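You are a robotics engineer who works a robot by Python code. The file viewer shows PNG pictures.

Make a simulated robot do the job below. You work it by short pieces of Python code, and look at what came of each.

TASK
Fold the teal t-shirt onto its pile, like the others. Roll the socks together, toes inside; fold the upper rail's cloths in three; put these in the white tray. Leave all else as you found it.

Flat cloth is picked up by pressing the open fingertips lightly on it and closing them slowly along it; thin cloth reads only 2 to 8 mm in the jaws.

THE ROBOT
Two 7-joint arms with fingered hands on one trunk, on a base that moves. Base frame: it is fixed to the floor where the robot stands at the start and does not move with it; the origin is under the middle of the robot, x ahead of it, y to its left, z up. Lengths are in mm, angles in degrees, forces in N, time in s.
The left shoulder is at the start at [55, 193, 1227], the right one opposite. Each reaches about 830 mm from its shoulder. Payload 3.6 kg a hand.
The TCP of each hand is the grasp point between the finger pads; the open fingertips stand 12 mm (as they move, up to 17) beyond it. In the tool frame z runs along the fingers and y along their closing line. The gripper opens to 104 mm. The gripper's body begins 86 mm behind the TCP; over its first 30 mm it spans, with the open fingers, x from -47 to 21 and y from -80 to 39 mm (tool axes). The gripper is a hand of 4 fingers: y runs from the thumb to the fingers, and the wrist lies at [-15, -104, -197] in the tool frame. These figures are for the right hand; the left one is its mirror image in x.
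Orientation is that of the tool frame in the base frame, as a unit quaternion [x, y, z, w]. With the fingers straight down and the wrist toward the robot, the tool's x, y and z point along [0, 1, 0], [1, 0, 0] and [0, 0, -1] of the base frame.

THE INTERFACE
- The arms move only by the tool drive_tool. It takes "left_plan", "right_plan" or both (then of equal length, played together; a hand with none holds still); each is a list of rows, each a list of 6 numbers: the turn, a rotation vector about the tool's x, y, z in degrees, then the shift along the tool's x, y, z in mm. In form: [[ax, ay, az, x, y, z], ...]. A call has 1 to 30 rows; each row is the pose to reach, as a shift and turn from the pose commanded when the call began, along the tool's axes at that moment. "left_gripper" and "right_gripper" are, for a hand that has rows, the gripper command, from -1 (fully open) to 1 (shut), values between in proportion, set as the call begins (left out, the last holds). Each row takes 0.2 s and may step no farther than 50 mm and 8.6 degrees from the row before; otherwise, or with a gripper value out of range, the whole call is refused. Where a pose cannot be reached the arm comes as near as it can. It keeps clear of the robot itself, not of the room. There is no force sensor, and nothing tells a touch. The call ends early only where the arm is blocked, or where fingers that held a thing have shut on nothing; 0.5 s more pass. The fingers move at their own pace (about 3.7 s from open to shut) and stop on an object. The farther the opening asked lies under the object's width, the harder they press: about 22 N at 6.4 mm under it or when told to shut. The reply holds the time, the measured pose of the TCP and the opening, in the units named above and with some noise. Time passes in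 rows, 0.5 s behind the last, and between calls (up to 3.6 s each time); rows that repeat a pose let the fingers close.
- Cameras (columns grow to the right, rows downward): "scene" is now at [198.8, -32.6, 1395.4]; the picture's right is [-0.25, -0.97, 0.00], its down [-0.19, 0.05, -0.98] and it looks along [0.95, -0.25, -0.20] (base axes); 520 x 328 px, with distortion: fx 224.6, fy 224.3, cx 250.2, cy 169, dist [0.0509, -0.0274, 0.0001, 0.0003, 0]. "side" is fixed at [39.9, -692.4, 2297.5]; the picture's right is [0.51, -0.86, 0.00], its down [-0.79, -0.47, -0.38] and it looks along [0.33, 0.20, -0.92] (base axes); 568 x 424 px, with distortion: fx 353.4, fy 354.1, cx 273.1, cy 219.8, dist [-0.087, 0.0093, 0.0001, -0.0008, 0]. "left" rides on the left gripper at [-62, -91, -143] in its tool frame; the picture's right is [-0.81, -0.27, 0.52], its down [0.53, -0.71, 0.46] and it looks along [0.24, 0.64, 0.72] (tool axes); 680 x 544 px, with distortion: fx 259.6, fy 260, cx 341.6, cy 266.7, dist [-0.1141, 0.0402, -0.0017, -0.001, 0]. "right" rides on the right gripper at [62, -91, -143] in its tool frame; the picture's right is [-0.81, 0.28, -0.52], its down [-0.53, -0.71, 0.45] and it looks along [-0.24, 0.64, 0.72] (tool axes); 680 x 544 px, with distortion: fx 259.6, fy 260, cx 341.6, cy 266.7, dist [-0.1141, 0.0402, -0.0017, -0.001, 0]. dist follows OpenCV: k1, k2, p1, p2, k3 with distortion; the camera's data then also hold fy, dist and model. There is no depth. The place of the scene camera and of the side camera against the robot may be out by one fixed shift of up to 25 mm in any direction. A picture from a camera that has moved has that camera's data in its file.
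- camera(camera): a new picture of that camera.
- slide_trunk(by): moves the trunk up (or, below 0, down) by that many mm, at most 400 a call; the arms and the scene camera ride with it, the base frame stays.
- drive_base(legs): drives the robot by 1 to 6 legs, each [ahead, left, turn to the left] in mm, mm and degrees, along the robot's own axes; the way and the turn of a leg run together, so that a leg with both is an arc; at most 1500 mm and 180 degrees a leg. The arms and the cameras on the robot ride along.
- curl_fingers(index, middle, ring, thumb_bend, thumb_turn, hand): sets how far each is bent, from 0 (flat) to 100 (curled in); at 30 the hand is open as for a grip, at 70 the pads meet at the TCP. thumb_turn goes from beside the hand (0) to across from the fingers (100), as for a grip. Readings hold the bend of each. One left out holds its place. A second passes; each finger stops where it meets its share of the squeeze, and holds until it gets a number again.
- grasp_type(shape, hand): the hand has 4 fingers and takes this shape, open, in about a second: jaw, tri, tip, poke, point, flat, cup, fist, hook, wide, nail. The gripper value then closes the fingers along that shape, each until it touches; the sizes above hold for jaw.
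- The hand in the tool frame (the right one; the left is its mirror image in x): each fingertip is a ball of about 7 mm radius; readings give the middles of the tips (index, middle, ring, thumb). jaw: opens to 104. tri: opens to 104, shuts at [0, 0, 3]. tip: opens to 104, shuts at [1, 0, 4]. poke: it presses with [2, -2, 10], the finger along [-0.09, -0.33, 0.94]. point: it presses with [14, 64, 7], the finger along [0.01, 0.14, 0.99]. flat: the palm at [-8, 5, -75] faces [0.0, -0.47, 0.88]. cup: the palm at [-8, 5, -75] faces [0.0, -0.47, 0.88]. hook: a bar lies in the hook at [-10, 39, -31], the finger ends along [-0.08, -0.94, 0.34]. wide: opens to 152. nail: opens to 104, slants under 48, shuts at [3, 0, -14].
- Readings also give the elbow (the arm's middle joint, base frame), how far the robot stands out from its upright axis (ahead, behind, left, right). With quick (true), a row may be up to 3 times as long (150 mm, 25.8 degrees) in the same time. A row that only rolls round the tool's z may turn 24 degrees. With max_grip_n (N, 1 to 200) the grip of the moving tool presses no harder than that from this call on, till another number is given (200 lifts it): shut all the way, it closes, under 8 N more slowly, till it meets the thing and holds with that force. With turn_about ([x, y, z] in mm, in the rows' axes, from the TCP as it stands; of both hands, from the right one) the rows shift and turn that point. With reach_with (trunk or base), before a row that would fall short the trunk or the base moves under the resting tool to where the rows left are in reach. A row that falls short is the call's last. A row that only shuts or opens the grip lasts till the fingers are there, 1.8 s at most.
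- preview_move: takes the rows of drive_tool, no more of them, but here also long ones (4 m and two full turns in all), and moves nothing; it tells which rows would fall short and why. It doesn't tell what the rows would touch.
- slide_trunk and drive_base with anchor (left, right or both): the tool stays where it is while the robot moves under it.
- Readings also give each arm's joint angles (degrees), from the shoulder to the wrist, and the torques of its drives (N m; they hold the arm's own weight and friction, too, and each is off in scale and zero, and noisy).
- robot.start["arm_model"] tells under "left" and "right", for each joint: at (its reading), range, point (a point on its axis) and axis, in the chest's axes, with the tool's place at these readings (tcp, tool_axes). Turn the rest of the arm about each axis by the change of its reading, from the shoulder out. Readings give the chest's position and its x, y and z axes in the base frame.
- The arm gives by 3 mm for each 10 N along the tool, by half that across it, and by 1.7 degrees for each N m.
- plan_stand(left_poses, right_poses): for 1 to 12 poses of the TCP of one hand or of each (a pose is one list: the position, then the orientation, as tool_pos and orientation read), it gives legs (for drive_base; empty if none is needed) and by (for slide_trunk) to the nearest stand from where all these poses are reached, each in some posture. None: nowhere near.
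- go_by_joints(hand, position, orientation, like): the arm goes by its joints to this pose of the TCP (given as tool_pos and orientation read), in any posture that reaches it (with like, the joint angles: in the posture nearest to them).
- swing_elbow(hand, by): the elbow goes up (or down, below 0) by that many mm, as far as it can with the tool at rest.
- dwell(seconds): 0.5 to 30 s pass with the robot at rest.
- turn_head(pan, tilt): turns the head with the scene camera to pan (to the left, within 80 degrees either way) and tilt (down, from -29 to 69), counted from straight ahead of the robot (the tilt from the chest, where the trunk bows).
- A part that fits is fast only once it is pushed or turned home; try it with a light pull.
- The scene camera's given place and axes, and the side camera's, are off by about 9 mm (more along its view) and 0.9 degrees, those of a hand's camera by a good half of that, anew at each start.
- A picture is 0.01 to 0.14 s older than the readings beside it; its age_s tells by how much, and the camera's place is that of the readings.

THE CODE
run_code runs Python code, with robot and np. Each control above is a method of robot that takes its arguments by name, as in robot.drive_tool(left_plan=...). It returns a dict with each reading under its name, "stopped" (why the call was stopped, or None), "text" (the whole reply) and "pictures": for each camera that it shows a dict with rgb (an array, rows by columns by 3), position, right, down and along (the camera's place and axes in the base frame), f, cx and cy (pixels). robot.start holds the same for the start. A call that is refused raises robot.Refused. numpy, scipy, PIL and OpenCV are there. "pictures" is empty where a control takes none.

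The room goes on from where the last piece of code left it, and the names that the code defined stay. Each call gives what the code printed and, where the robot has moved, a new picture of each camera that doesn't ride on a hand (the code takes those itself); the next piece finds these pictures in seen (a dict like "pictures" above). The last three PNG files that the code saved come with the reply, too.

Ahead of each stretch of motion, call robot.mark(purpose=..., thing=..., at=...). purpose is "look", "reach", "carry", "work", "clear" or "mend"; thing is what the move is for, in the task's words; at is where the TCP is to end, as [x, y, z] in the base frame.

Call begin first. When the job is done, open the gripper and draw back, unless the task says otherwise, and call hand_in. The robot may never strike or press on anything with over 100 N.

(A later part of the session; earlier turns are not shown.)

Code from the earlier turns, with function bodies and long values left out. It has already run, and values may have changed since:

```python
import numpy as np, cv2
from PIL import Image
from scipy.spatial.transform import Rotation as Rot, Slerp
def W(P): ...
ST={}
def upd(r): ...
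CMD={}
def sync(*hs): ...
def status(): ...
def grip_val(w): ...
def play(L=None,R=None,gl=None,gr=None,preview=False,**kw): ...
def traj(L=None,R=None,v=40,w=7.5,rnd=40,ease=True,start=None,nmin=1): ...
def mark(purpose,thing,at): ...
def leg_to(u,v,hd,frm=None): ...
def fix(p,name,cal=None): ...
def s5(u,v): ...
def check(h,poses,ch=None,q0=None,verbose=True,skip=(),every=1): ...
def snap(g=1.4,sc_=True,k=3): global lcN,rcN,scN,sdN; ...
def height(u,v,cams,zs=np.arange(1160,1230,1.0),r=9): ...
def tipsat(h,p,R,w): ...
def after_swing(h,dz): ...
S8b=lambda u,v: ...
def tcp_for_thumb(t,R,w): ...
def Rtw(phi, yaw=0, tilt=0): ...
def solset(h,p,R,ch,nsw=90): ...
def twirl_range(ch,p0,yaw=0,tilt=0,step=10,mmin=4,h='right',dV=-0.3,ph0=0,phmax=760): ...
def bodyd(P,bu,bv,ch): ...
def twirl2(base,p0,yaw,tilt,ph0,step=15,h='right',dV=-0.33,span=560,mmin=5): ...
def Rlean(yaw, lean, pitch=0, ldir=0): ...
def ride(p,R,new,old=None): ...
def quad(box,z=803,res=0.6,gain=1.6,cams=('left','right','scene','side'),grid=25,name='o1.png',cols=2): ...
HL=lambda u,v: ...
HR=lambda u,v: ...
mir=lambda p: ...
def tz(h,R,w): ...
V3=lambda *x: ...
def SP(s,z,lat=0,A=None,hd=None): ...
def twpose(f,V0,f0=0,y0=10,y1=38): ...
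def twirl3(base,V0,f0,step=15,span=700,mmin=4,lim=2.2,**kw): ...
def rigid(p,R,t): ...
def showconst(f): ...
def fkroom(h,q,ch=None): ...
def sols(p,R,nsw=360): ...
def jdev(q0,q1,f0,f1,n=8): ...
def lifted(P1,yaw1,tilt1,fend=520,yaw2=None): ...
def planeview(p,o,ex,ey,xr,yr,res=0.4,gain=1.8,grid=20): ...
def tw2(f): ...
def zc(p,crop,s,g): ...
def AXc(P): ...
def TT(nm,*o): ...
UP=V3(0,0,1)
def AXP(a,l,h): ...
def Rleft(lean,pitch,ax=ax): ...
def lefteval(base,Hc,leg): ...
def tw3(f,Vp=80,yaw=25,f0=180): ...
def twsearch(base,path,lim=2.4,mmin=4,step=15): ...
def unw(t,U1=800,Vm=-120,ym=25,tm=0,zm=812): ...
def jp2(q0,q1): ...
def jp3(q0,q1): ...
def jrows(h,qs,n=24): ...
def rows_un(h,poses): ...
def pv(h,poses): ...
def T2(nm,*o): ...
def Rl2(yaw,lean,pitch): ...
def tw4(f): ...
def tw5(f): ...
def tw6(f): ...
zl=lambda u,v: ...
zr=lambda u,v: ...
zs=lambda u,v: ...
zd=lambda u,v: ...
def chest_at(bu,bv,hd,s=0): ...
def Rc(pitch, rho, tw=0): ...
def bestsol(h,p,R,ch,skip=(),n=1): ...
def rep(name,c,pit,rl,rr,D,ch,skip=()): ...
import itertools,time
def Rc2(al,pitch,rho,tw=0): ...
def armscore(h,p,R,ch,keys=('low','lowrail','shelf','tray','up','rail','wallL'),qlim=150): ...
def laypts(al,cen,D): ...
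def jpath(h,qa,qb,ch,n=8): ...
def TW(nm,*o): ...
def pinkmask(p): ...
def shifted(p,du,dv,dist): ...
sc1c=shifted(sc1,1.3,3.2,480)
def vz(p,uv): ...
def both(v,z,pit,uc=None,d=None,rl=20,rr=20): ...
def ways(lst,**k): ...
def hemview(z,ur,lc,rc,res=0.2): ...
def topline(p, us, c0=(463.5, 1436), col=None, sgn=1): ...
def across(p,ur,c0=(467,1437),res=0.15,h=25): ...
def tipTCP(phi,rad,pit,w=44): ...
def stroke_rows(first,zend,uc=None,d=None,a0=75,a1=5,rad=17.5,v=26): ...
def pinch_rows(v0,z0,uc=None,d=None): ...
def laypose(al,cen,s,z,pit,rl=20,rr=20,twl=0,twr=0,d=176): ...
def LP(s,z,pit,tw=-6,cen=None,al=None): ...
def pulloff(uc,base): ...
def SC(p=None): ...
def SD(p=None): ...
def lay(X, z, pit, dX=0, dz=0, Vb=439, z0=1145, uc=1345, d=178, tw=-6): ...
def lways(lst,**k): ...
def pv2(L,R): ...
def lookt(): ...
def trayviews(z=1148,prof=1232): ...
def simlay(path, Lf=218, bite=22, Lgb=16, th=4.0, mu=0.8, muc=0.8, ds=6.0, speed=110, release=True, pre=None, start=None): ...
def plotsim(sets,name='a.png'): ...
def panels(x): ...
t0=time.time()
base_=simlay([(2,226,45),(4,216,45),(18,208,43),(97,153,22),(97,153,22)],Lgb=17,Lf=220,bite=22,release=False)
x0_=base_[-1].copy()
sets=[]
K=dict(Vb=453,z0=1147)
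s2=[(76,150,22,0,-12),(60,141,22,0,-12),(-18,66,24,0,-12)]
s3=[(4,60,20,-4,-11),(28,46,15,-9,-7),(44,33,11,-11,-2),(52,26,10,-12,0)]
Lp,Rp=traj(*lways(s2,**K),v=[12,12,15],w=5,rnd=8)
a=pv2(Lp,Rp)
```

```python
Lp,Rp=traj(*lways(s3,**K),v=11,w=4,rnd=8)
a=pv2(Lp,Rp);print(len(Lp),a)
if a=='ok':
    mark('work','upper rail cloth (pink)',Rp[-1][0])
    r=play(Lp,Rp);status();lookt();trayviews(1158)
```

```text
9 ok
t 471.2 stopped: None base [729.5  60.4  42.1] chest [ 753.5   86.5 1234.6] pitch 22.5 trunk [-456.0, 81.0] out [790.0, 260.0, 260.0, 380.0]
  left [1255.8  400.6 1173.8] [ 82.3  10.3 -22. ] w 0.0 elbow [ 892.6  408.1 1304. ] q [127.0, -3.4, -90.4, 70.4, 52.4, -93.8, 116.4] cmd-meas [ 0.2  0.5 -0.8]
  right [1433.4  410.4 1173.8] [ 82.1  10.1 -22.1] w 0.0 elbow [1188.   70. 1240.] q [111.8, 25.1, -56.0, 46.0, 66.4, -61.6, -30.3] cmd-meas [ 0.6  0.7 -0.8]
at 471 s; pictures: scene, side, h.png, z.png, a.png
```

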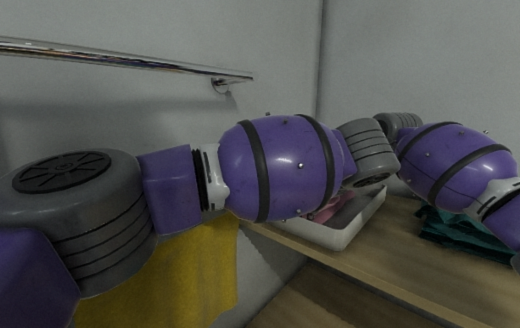

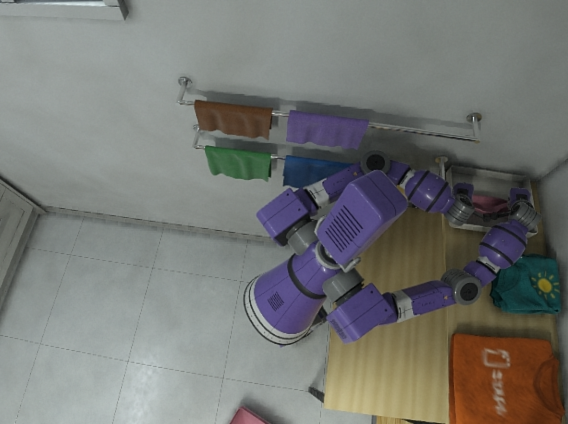

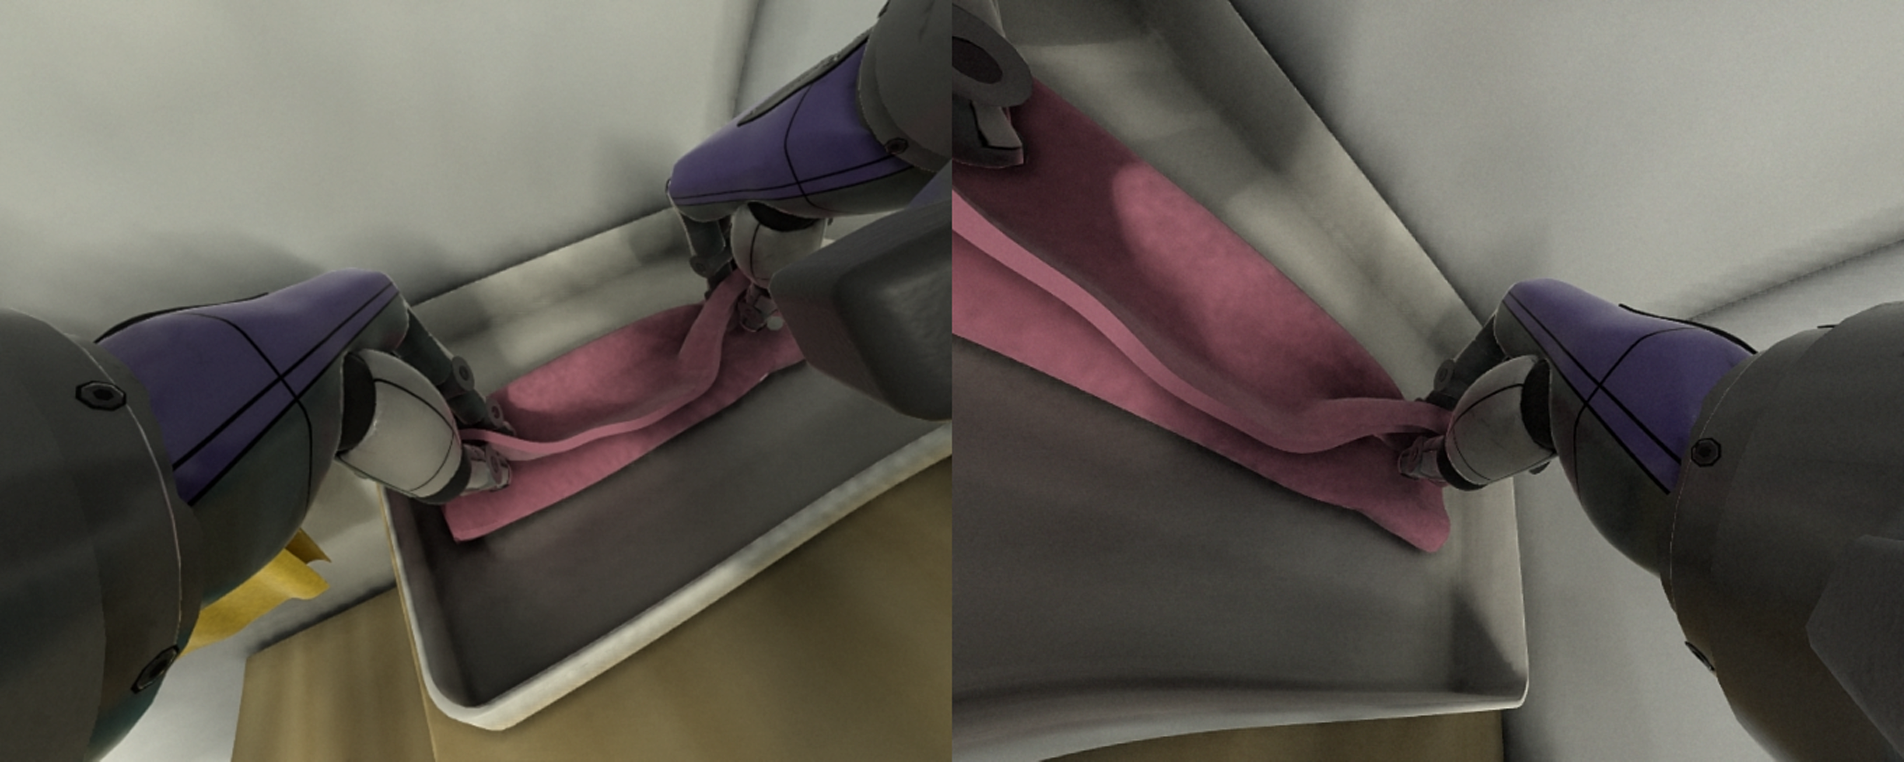

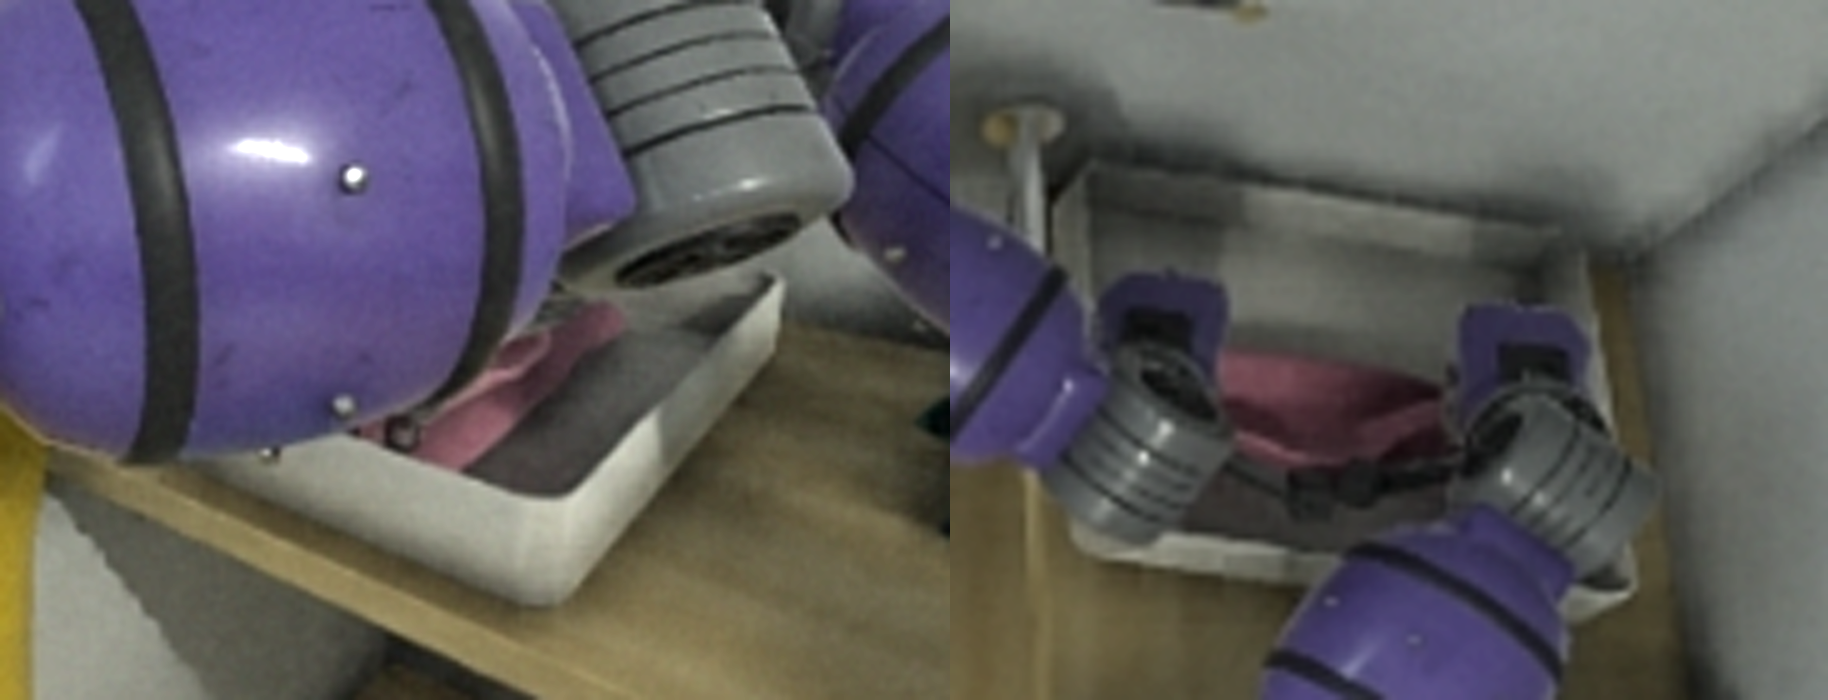

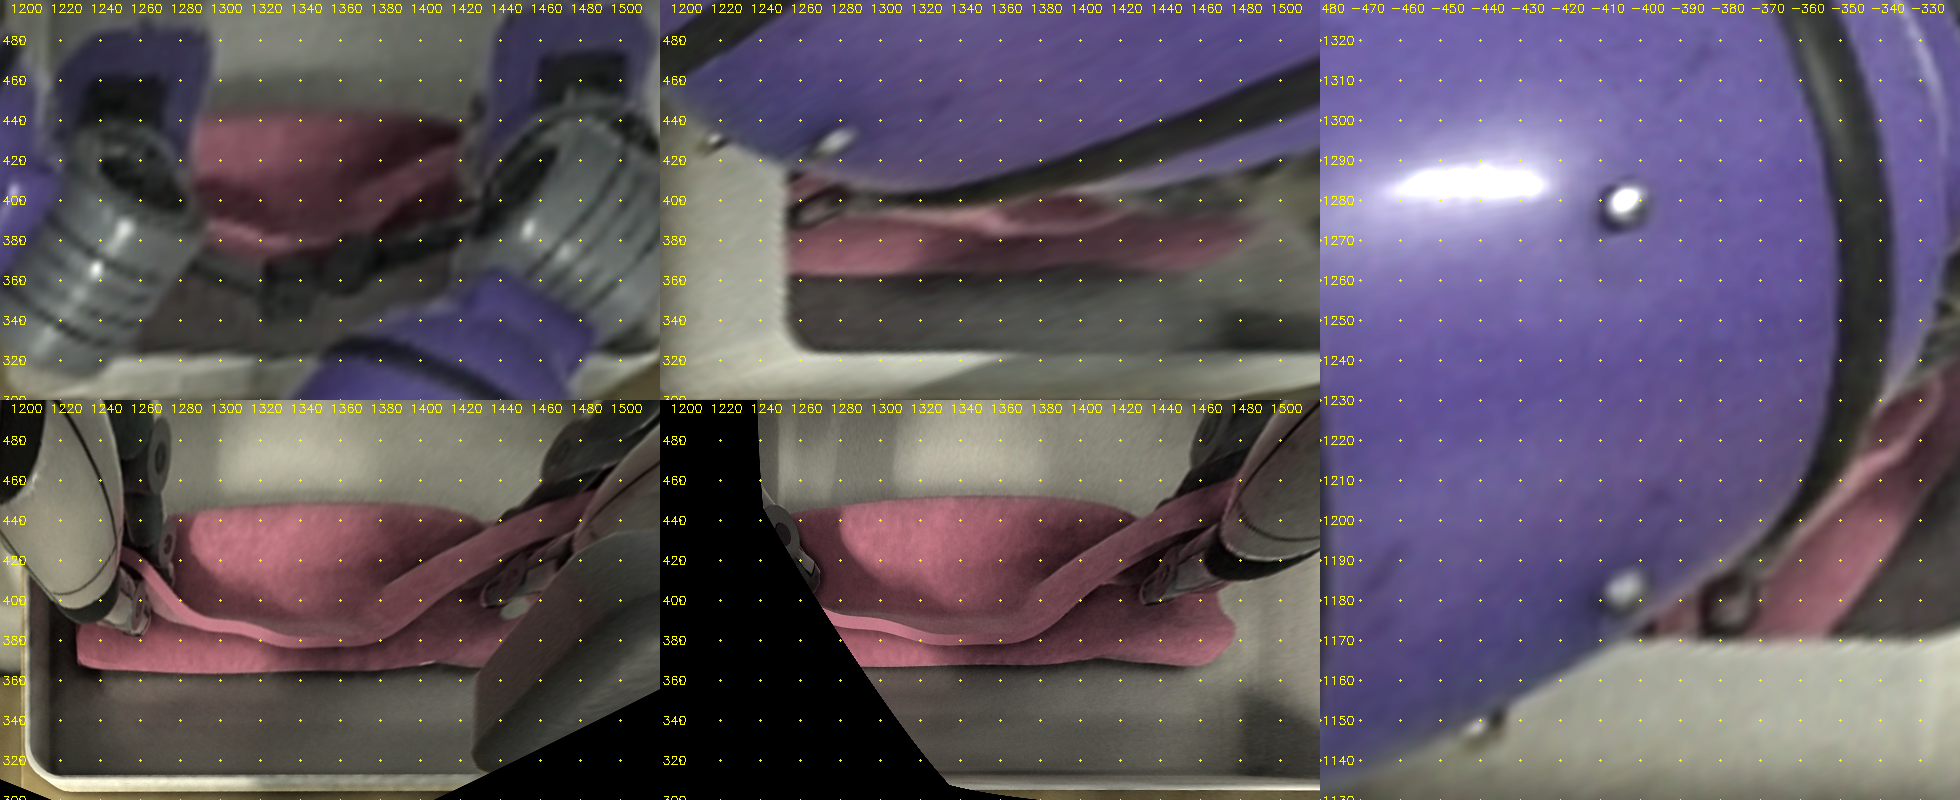

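```python
def release_rows(up=70):
    dd=[(-2,1),(-5,3),(-8,5),(-11,7),(-14,9),(-18,12),(-22,17),(-26,28),(-28,46),(-28,up-8),(-28,up)]
    out=[]
    for h in('left','right'):
        p,R=CMD[h];out.append([(p+V3(0,a,b),Rot.from_rotvec([max(0,b-12)/58*12,0,0],degrees=True).as_matrix()@R) for a,b in dd])
    return out
Lp,Rp=release_rows()
a=pv2(Lp,Rp);print(len(Lp),a)
if a=='ok':
    mark('clear','upper rail cloth (pink)',Rp[-1][0])
    r=play(Lp,Rp,gl=grip_val(44),gr=grip_val(44));status();lookt();trayviews(1158)
```

```text
11 ok
t 474.6 stopped: None base [729.5  60.4  42.1] chest [ 753.6   86.5 1234.8] pitch 22.5 trunk [-456.0, 81.0] out [780.0, 260.0, 260.0, 420.0]
  left [1255.1  372.  1243. ] [ 81.8  21.7 -20.4] w 43.0 elbow [ 900.7  367.9 1343. ] q [135.1, -10.0, -91.7, 67.4, 50.8, -99.5, 112.8] cmd-meas [0.9 1.2 0. ]
  right [1433.7  382.7 1243.8] [ 81.5  22.1 -20.1] w 42.7 elbow [1202.5   21.6 1242. ] q [111.8, 34.2, -51.6, 57.7, 71.4, -59.2, -25.6] cmd-meas [ 0.3  0.5 -0.8]
at 475 s; pictures: scene, side, h.png, z.png, a.png
```

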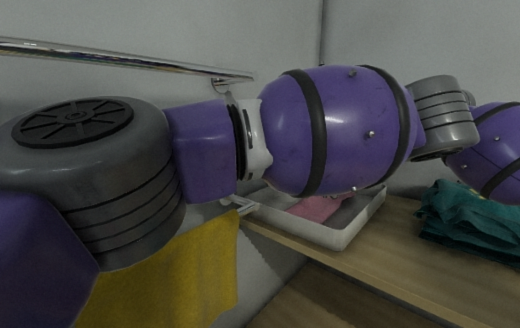

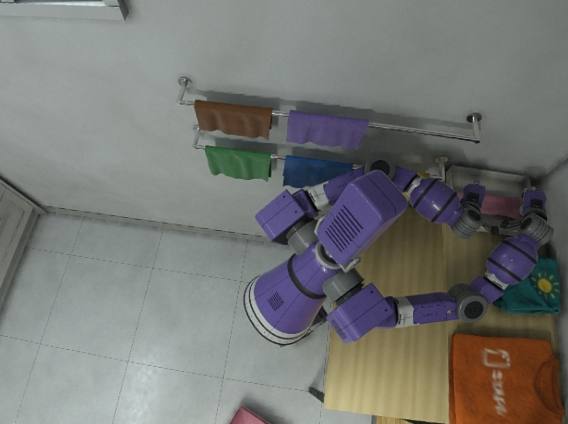

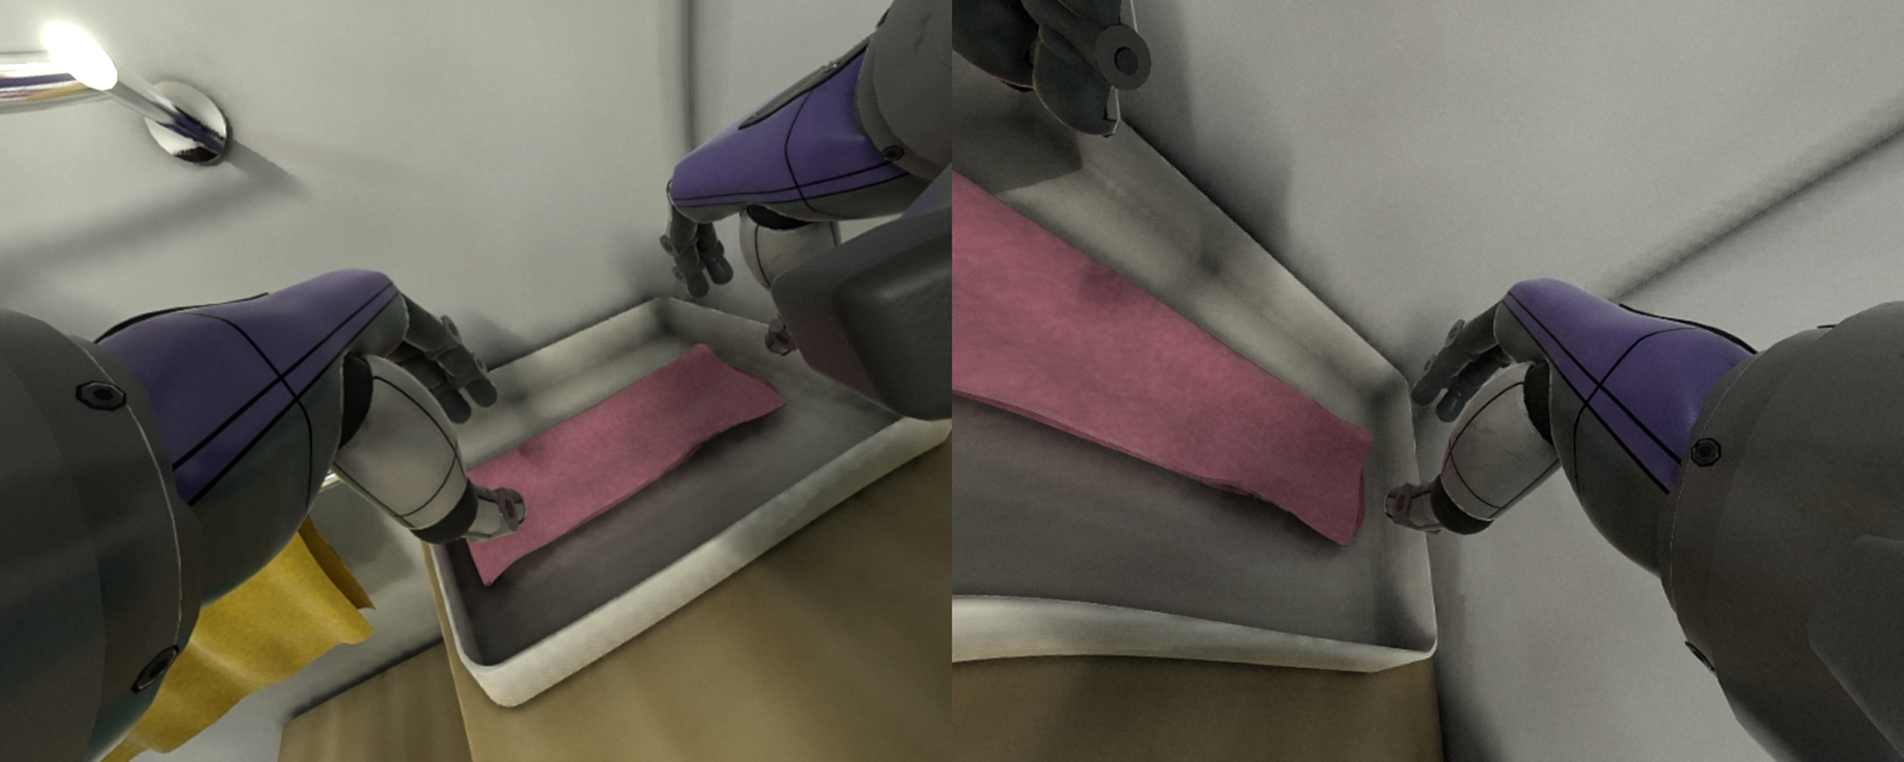

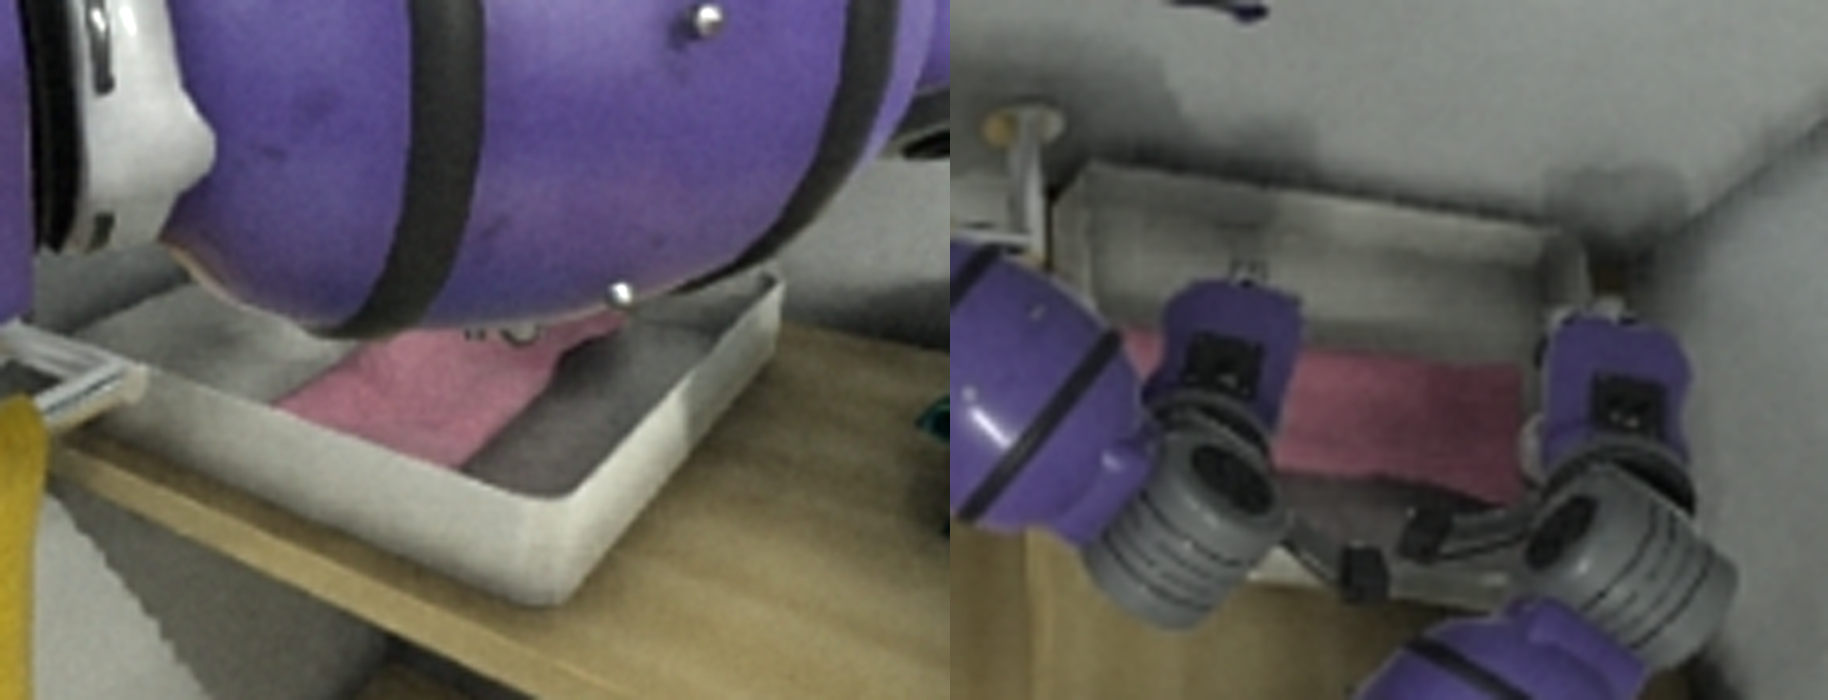

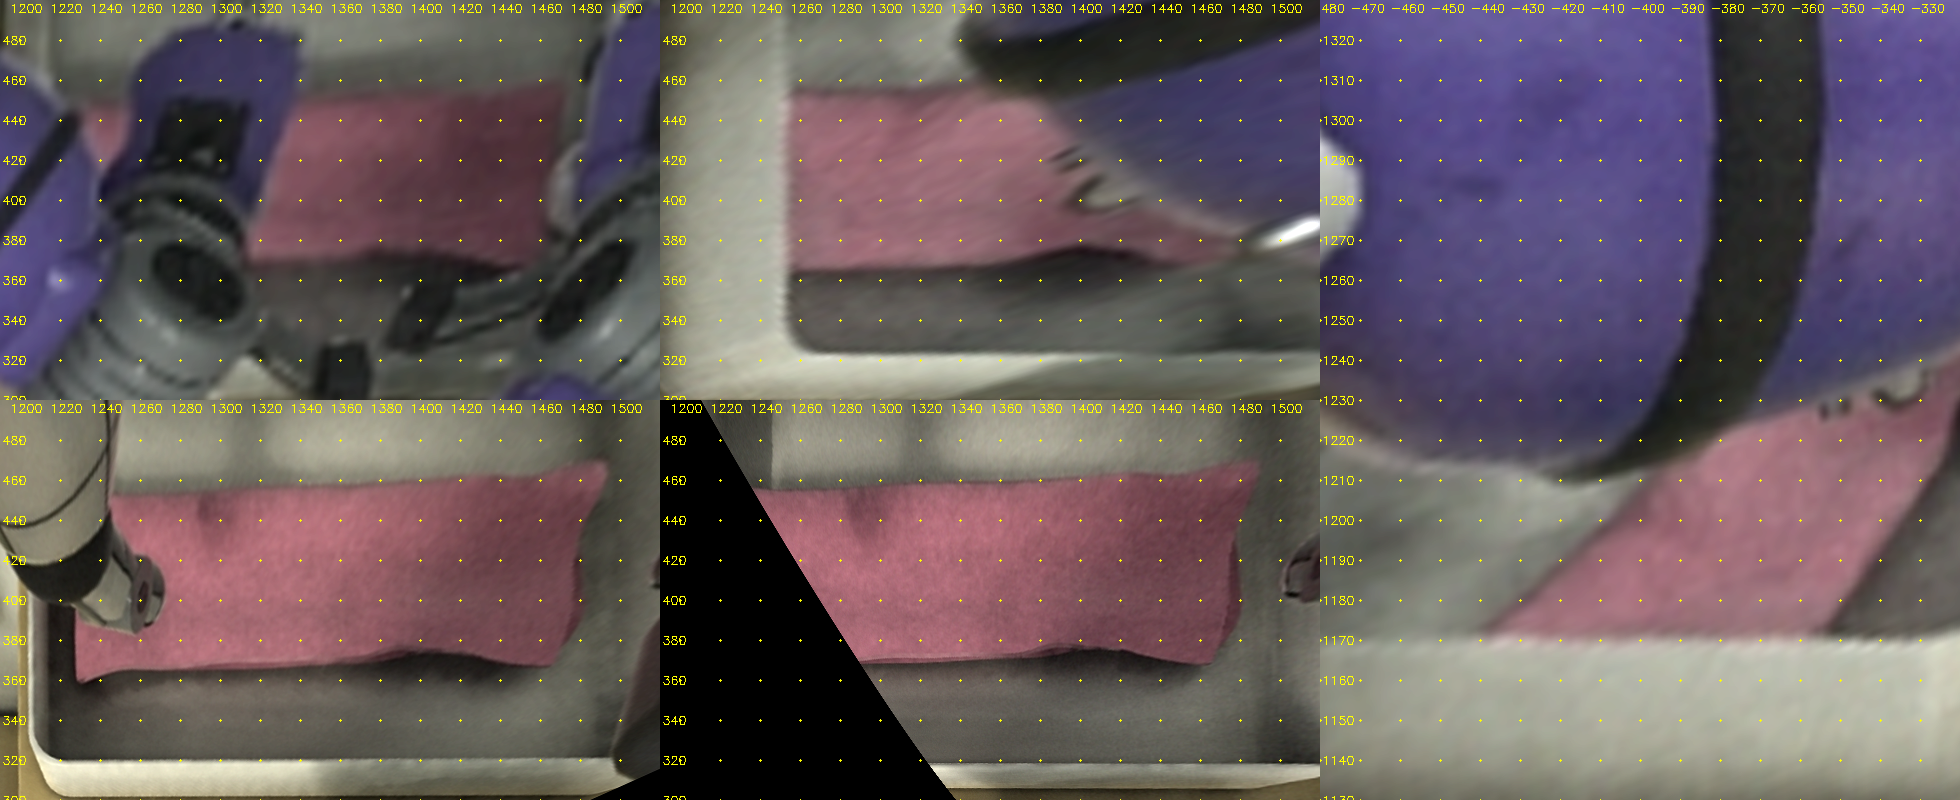

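```python
PINK_DONE=(lcN,rcN,scN,sdN)
UC=714;RB=(UC-420,-100,52)
mark('reach','upper rail cloth (purple)',both(400,1435,78)[1][0])
r=upd(robot.drive_base(legs=[leg_to(*RB)]));sync()
status();snap(k=2)
```

```text
t 477.8 stopped: None base [295.7 -84.3  51.8] chest [ 318.7  -58.8 1234.9] pitch 22.4 trunk [-456.0, 80.0] out [780.0, 260.0, 260.0, 420.0]
  left [ 767.   304.8 1243.6] [ 91.1  22.1 -20.2] w 43.0 elbow [ 419.8  241.7 1343. ] q [135.2, -10.2, -91.8, 67.2, 50.7, -99.5, 112.6] cmd-meas [0. 0. 0.]
  right [ 941.4  344.5 1244.1] [ 90.9  22.1 -20.2] w 42.7 elbow [ 772.9  -49.1 1242. ] q [111.8, 34.2, -51.6, 57.7, 71.4, -59.2, -25.6] cmd-meas [0. 0. 0.]
at 478 s; pictures: scene, side, h.png, scene.png
```

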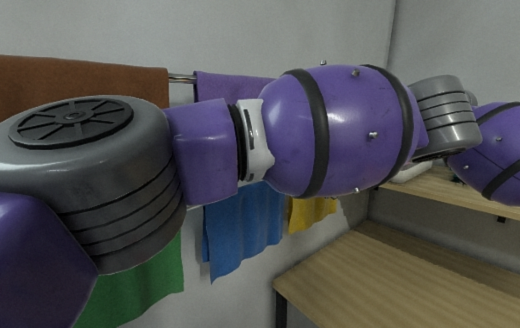

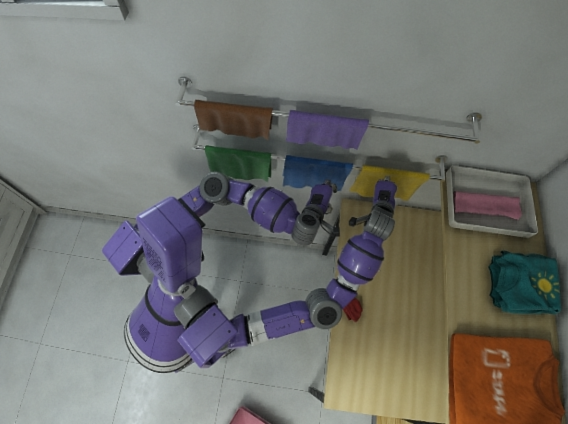

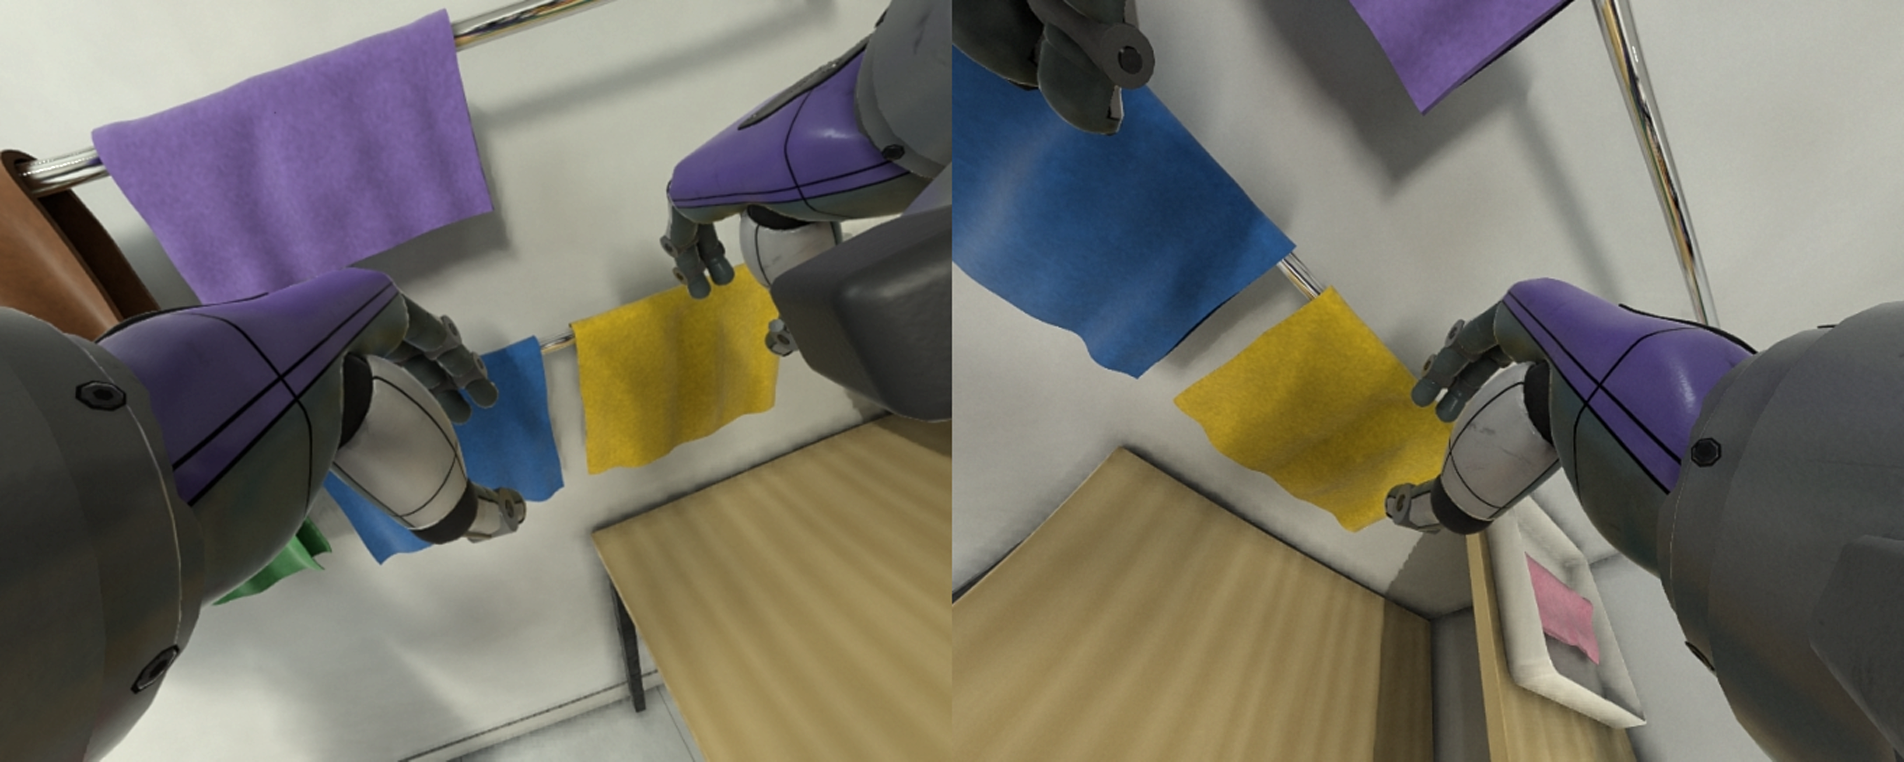

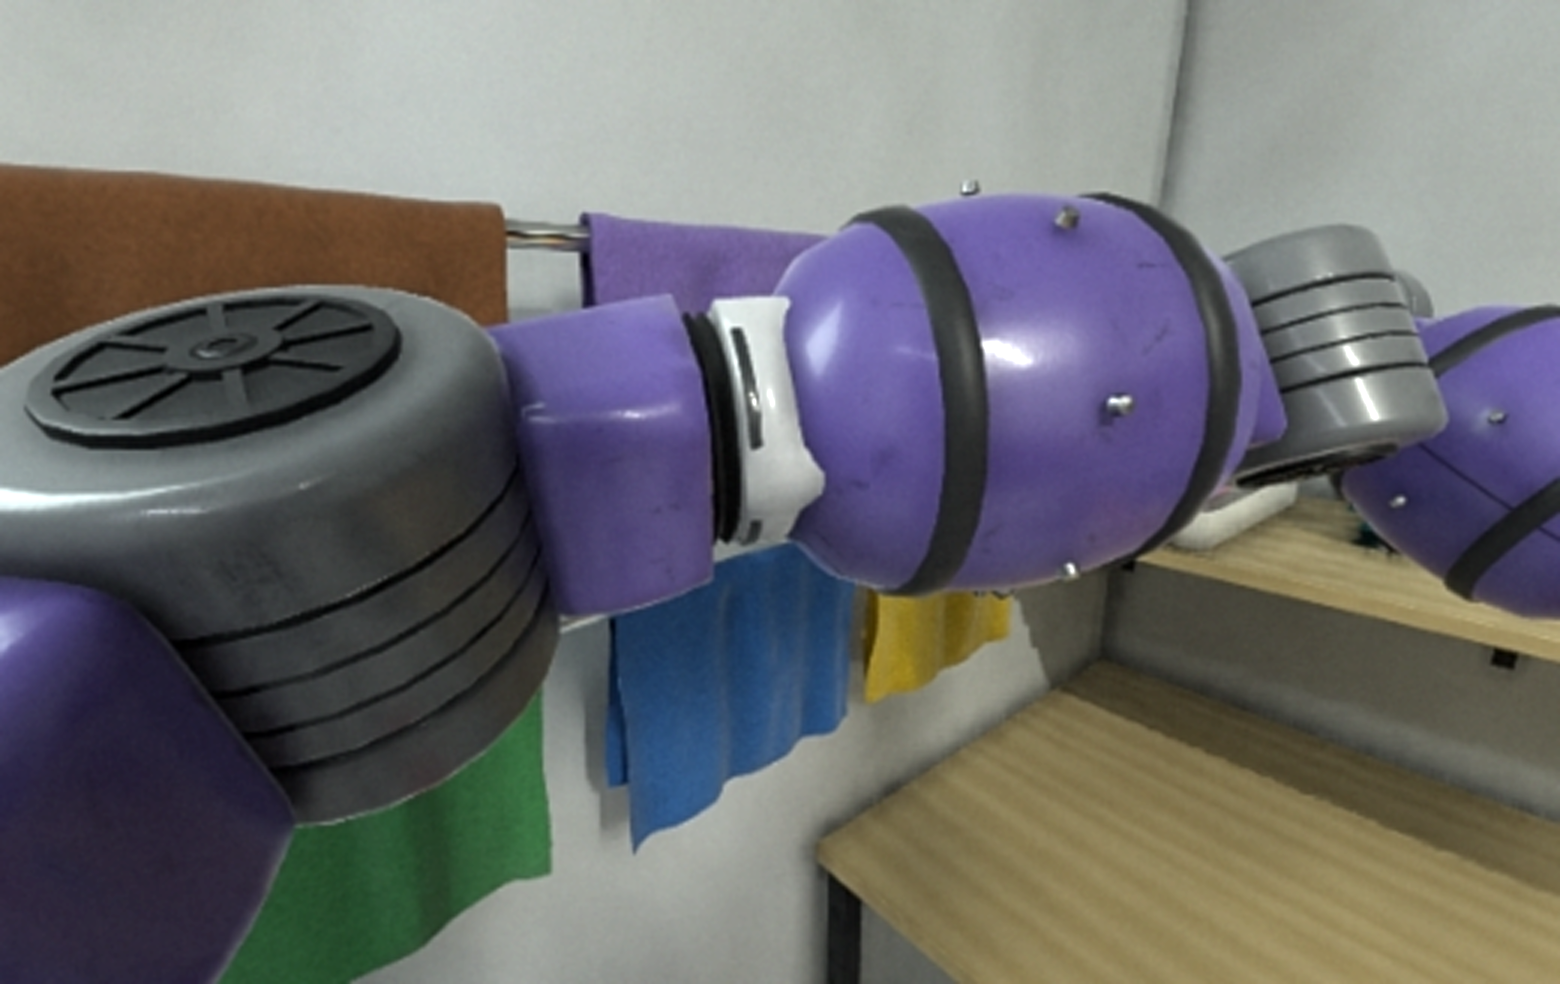

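```python
l7,r7,s7=fix(lcN,'left'),fix(rcN,'right'),SC()
im1=planeview(l7,V3(0,457,0),V3(1,0,0),UP,(560,880),(1300,1470),0.35,1.5,20)
im2=planeview(sc1c,V3(0,457,0),V3(1,0,0),UP,(560,880),(1300,1470),0.35,1.5,20)
A=np.hstack([across(l7,(540,620),(469.5,1437)),across(l7,(820,900),(469.5,1437)),across(s7,(540,620),(469.5,1437))])
top=np.hstack([im1,im2]);A=cv2.resize(A,(top.shape[1],int(A.shape[0]*top.shape[1]/A.shape[1])))
Image.fromarray(np.vstack([top,A])).save('a.png')
TW('BR',(l7,(492/1.4,211/1.4)),(r7,((1424-952)/1.4,113/1.4)),(sc1c,(179,144)))
```

```text
BR [ 829.1  457.6 1324.9] err [2.  1.4 0.7]
at 478 s; pictures: a.png
```

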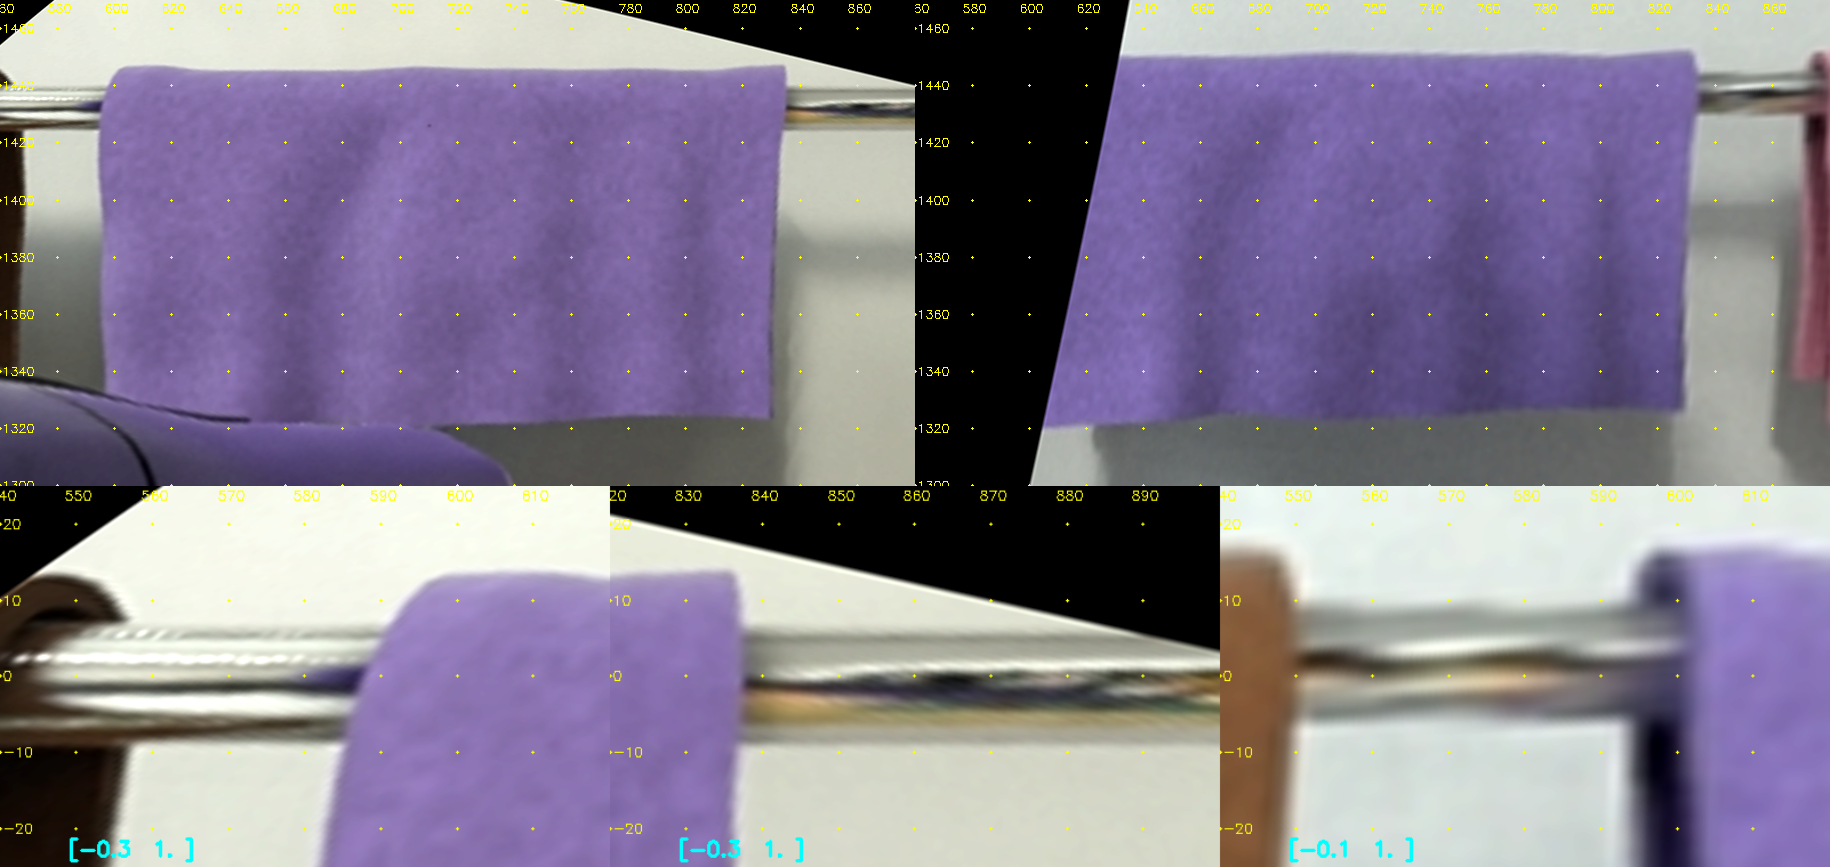

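```python
UC=714.5
Lp,Rp=stroke_rows([(385,1400,66),(422,1436,76)],1304,rad=18.0,v=34)
a=pv2(Lp,Rp);print(len(Lp),a)
w_,els=check('left',Lp,every=4)
if a=='ok':
    mark('work','upper rail cloth (purple)',Rp[-1][0])
    r=play(Lp,Rp);status();snap(k=1)
    lc4,rc4=fix(lcN,'left'),fix(rcN,'right')
    Image.fromarray(hemview(1298,(UC-137,UC+143),lc4,rc4,0.17)).save('a.png')
```

```text
25 ok
l 0 [ 757.  311. 1255.] [ 91.  25. -20.] d 523 q [ 137.   -8.  -94.   71.   51. -100.  113.] el [ 410.  246. 1354.] m 15 clr 113 up 4
l 4 [ 674.  358. 1347.] [ 90.  51. -20.] d 447 q [ 152.    5. -106.   95.   42. -103.  115.] el [ 332.  268. 1422.] m 12 clr 90 up 4
l 8 [ 626.  428. 1436.] [ 90.  77. -20.] d 423 q [ 158.   16. -117.  102.   19.  -96.  110.] el [ 269.  290. 1438.] m 12 clr 37 up 4
l 12 [ 626.  447. 1425.] [ 90.  78. -20.] d 426 q [ 157.   17. -121.  101.   16.  -95.  113.] el [ 268.  295. 1432.] m 13 clr 17 up 4
l 16 [ 626.  433. 1408.] [ 90.  78. -20.] d 415 q [ 155.   16. -120.  104.   15.  -99.  113.] el [ 275.  298. 1426.] m 15 clr 31 up 4
l 20 [ 626.  413. 1353.] [-90.  81. 160.] d 406 q [ 128.   22. -109.  107.  -33. -106.   93.] el [ 288.  361. 1297.] m 9 clr 28 up 5
l 24 [ 626.  414. 1304.] [-90.  60. 160.] d 447 q [ 114.   24. -112.   96.  -65. -101.   93.] el [ 282.  372. 1227.] m 14 clr 19 low 5
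t 483.9 stopped: None base [295.4 -84.4  51.8] chest [ 319.2  -58.7 1234.7] pitch 22.5 trunk [-456.0, 80.0] out [740.0, 260.0, 330.0, 260.0]
  left [ 627.4  415.5 1303.6] [-90.   60.1 160.2] w 43.5 elbow [ 315.6  350.3 1294. ] q [128.8, 15.8, -132.6, 95.2, -47.1, -115.1, 103.3] cmd-meas [-0.9 -1.5  0.4]
  right [ 802.8  414.2 1303.8] [-89.8  60.  159.9] w 43.7 elbow [ 609.7   58.2 1047. ] q [71.8, -6.5, -5.7, 60.4, 5.3, 44.0, 11.8] cmd-meas [-0.3 -0.2  0.2]
at 484 s; pictures: scene, side, h.png, scene.png, a.png
```

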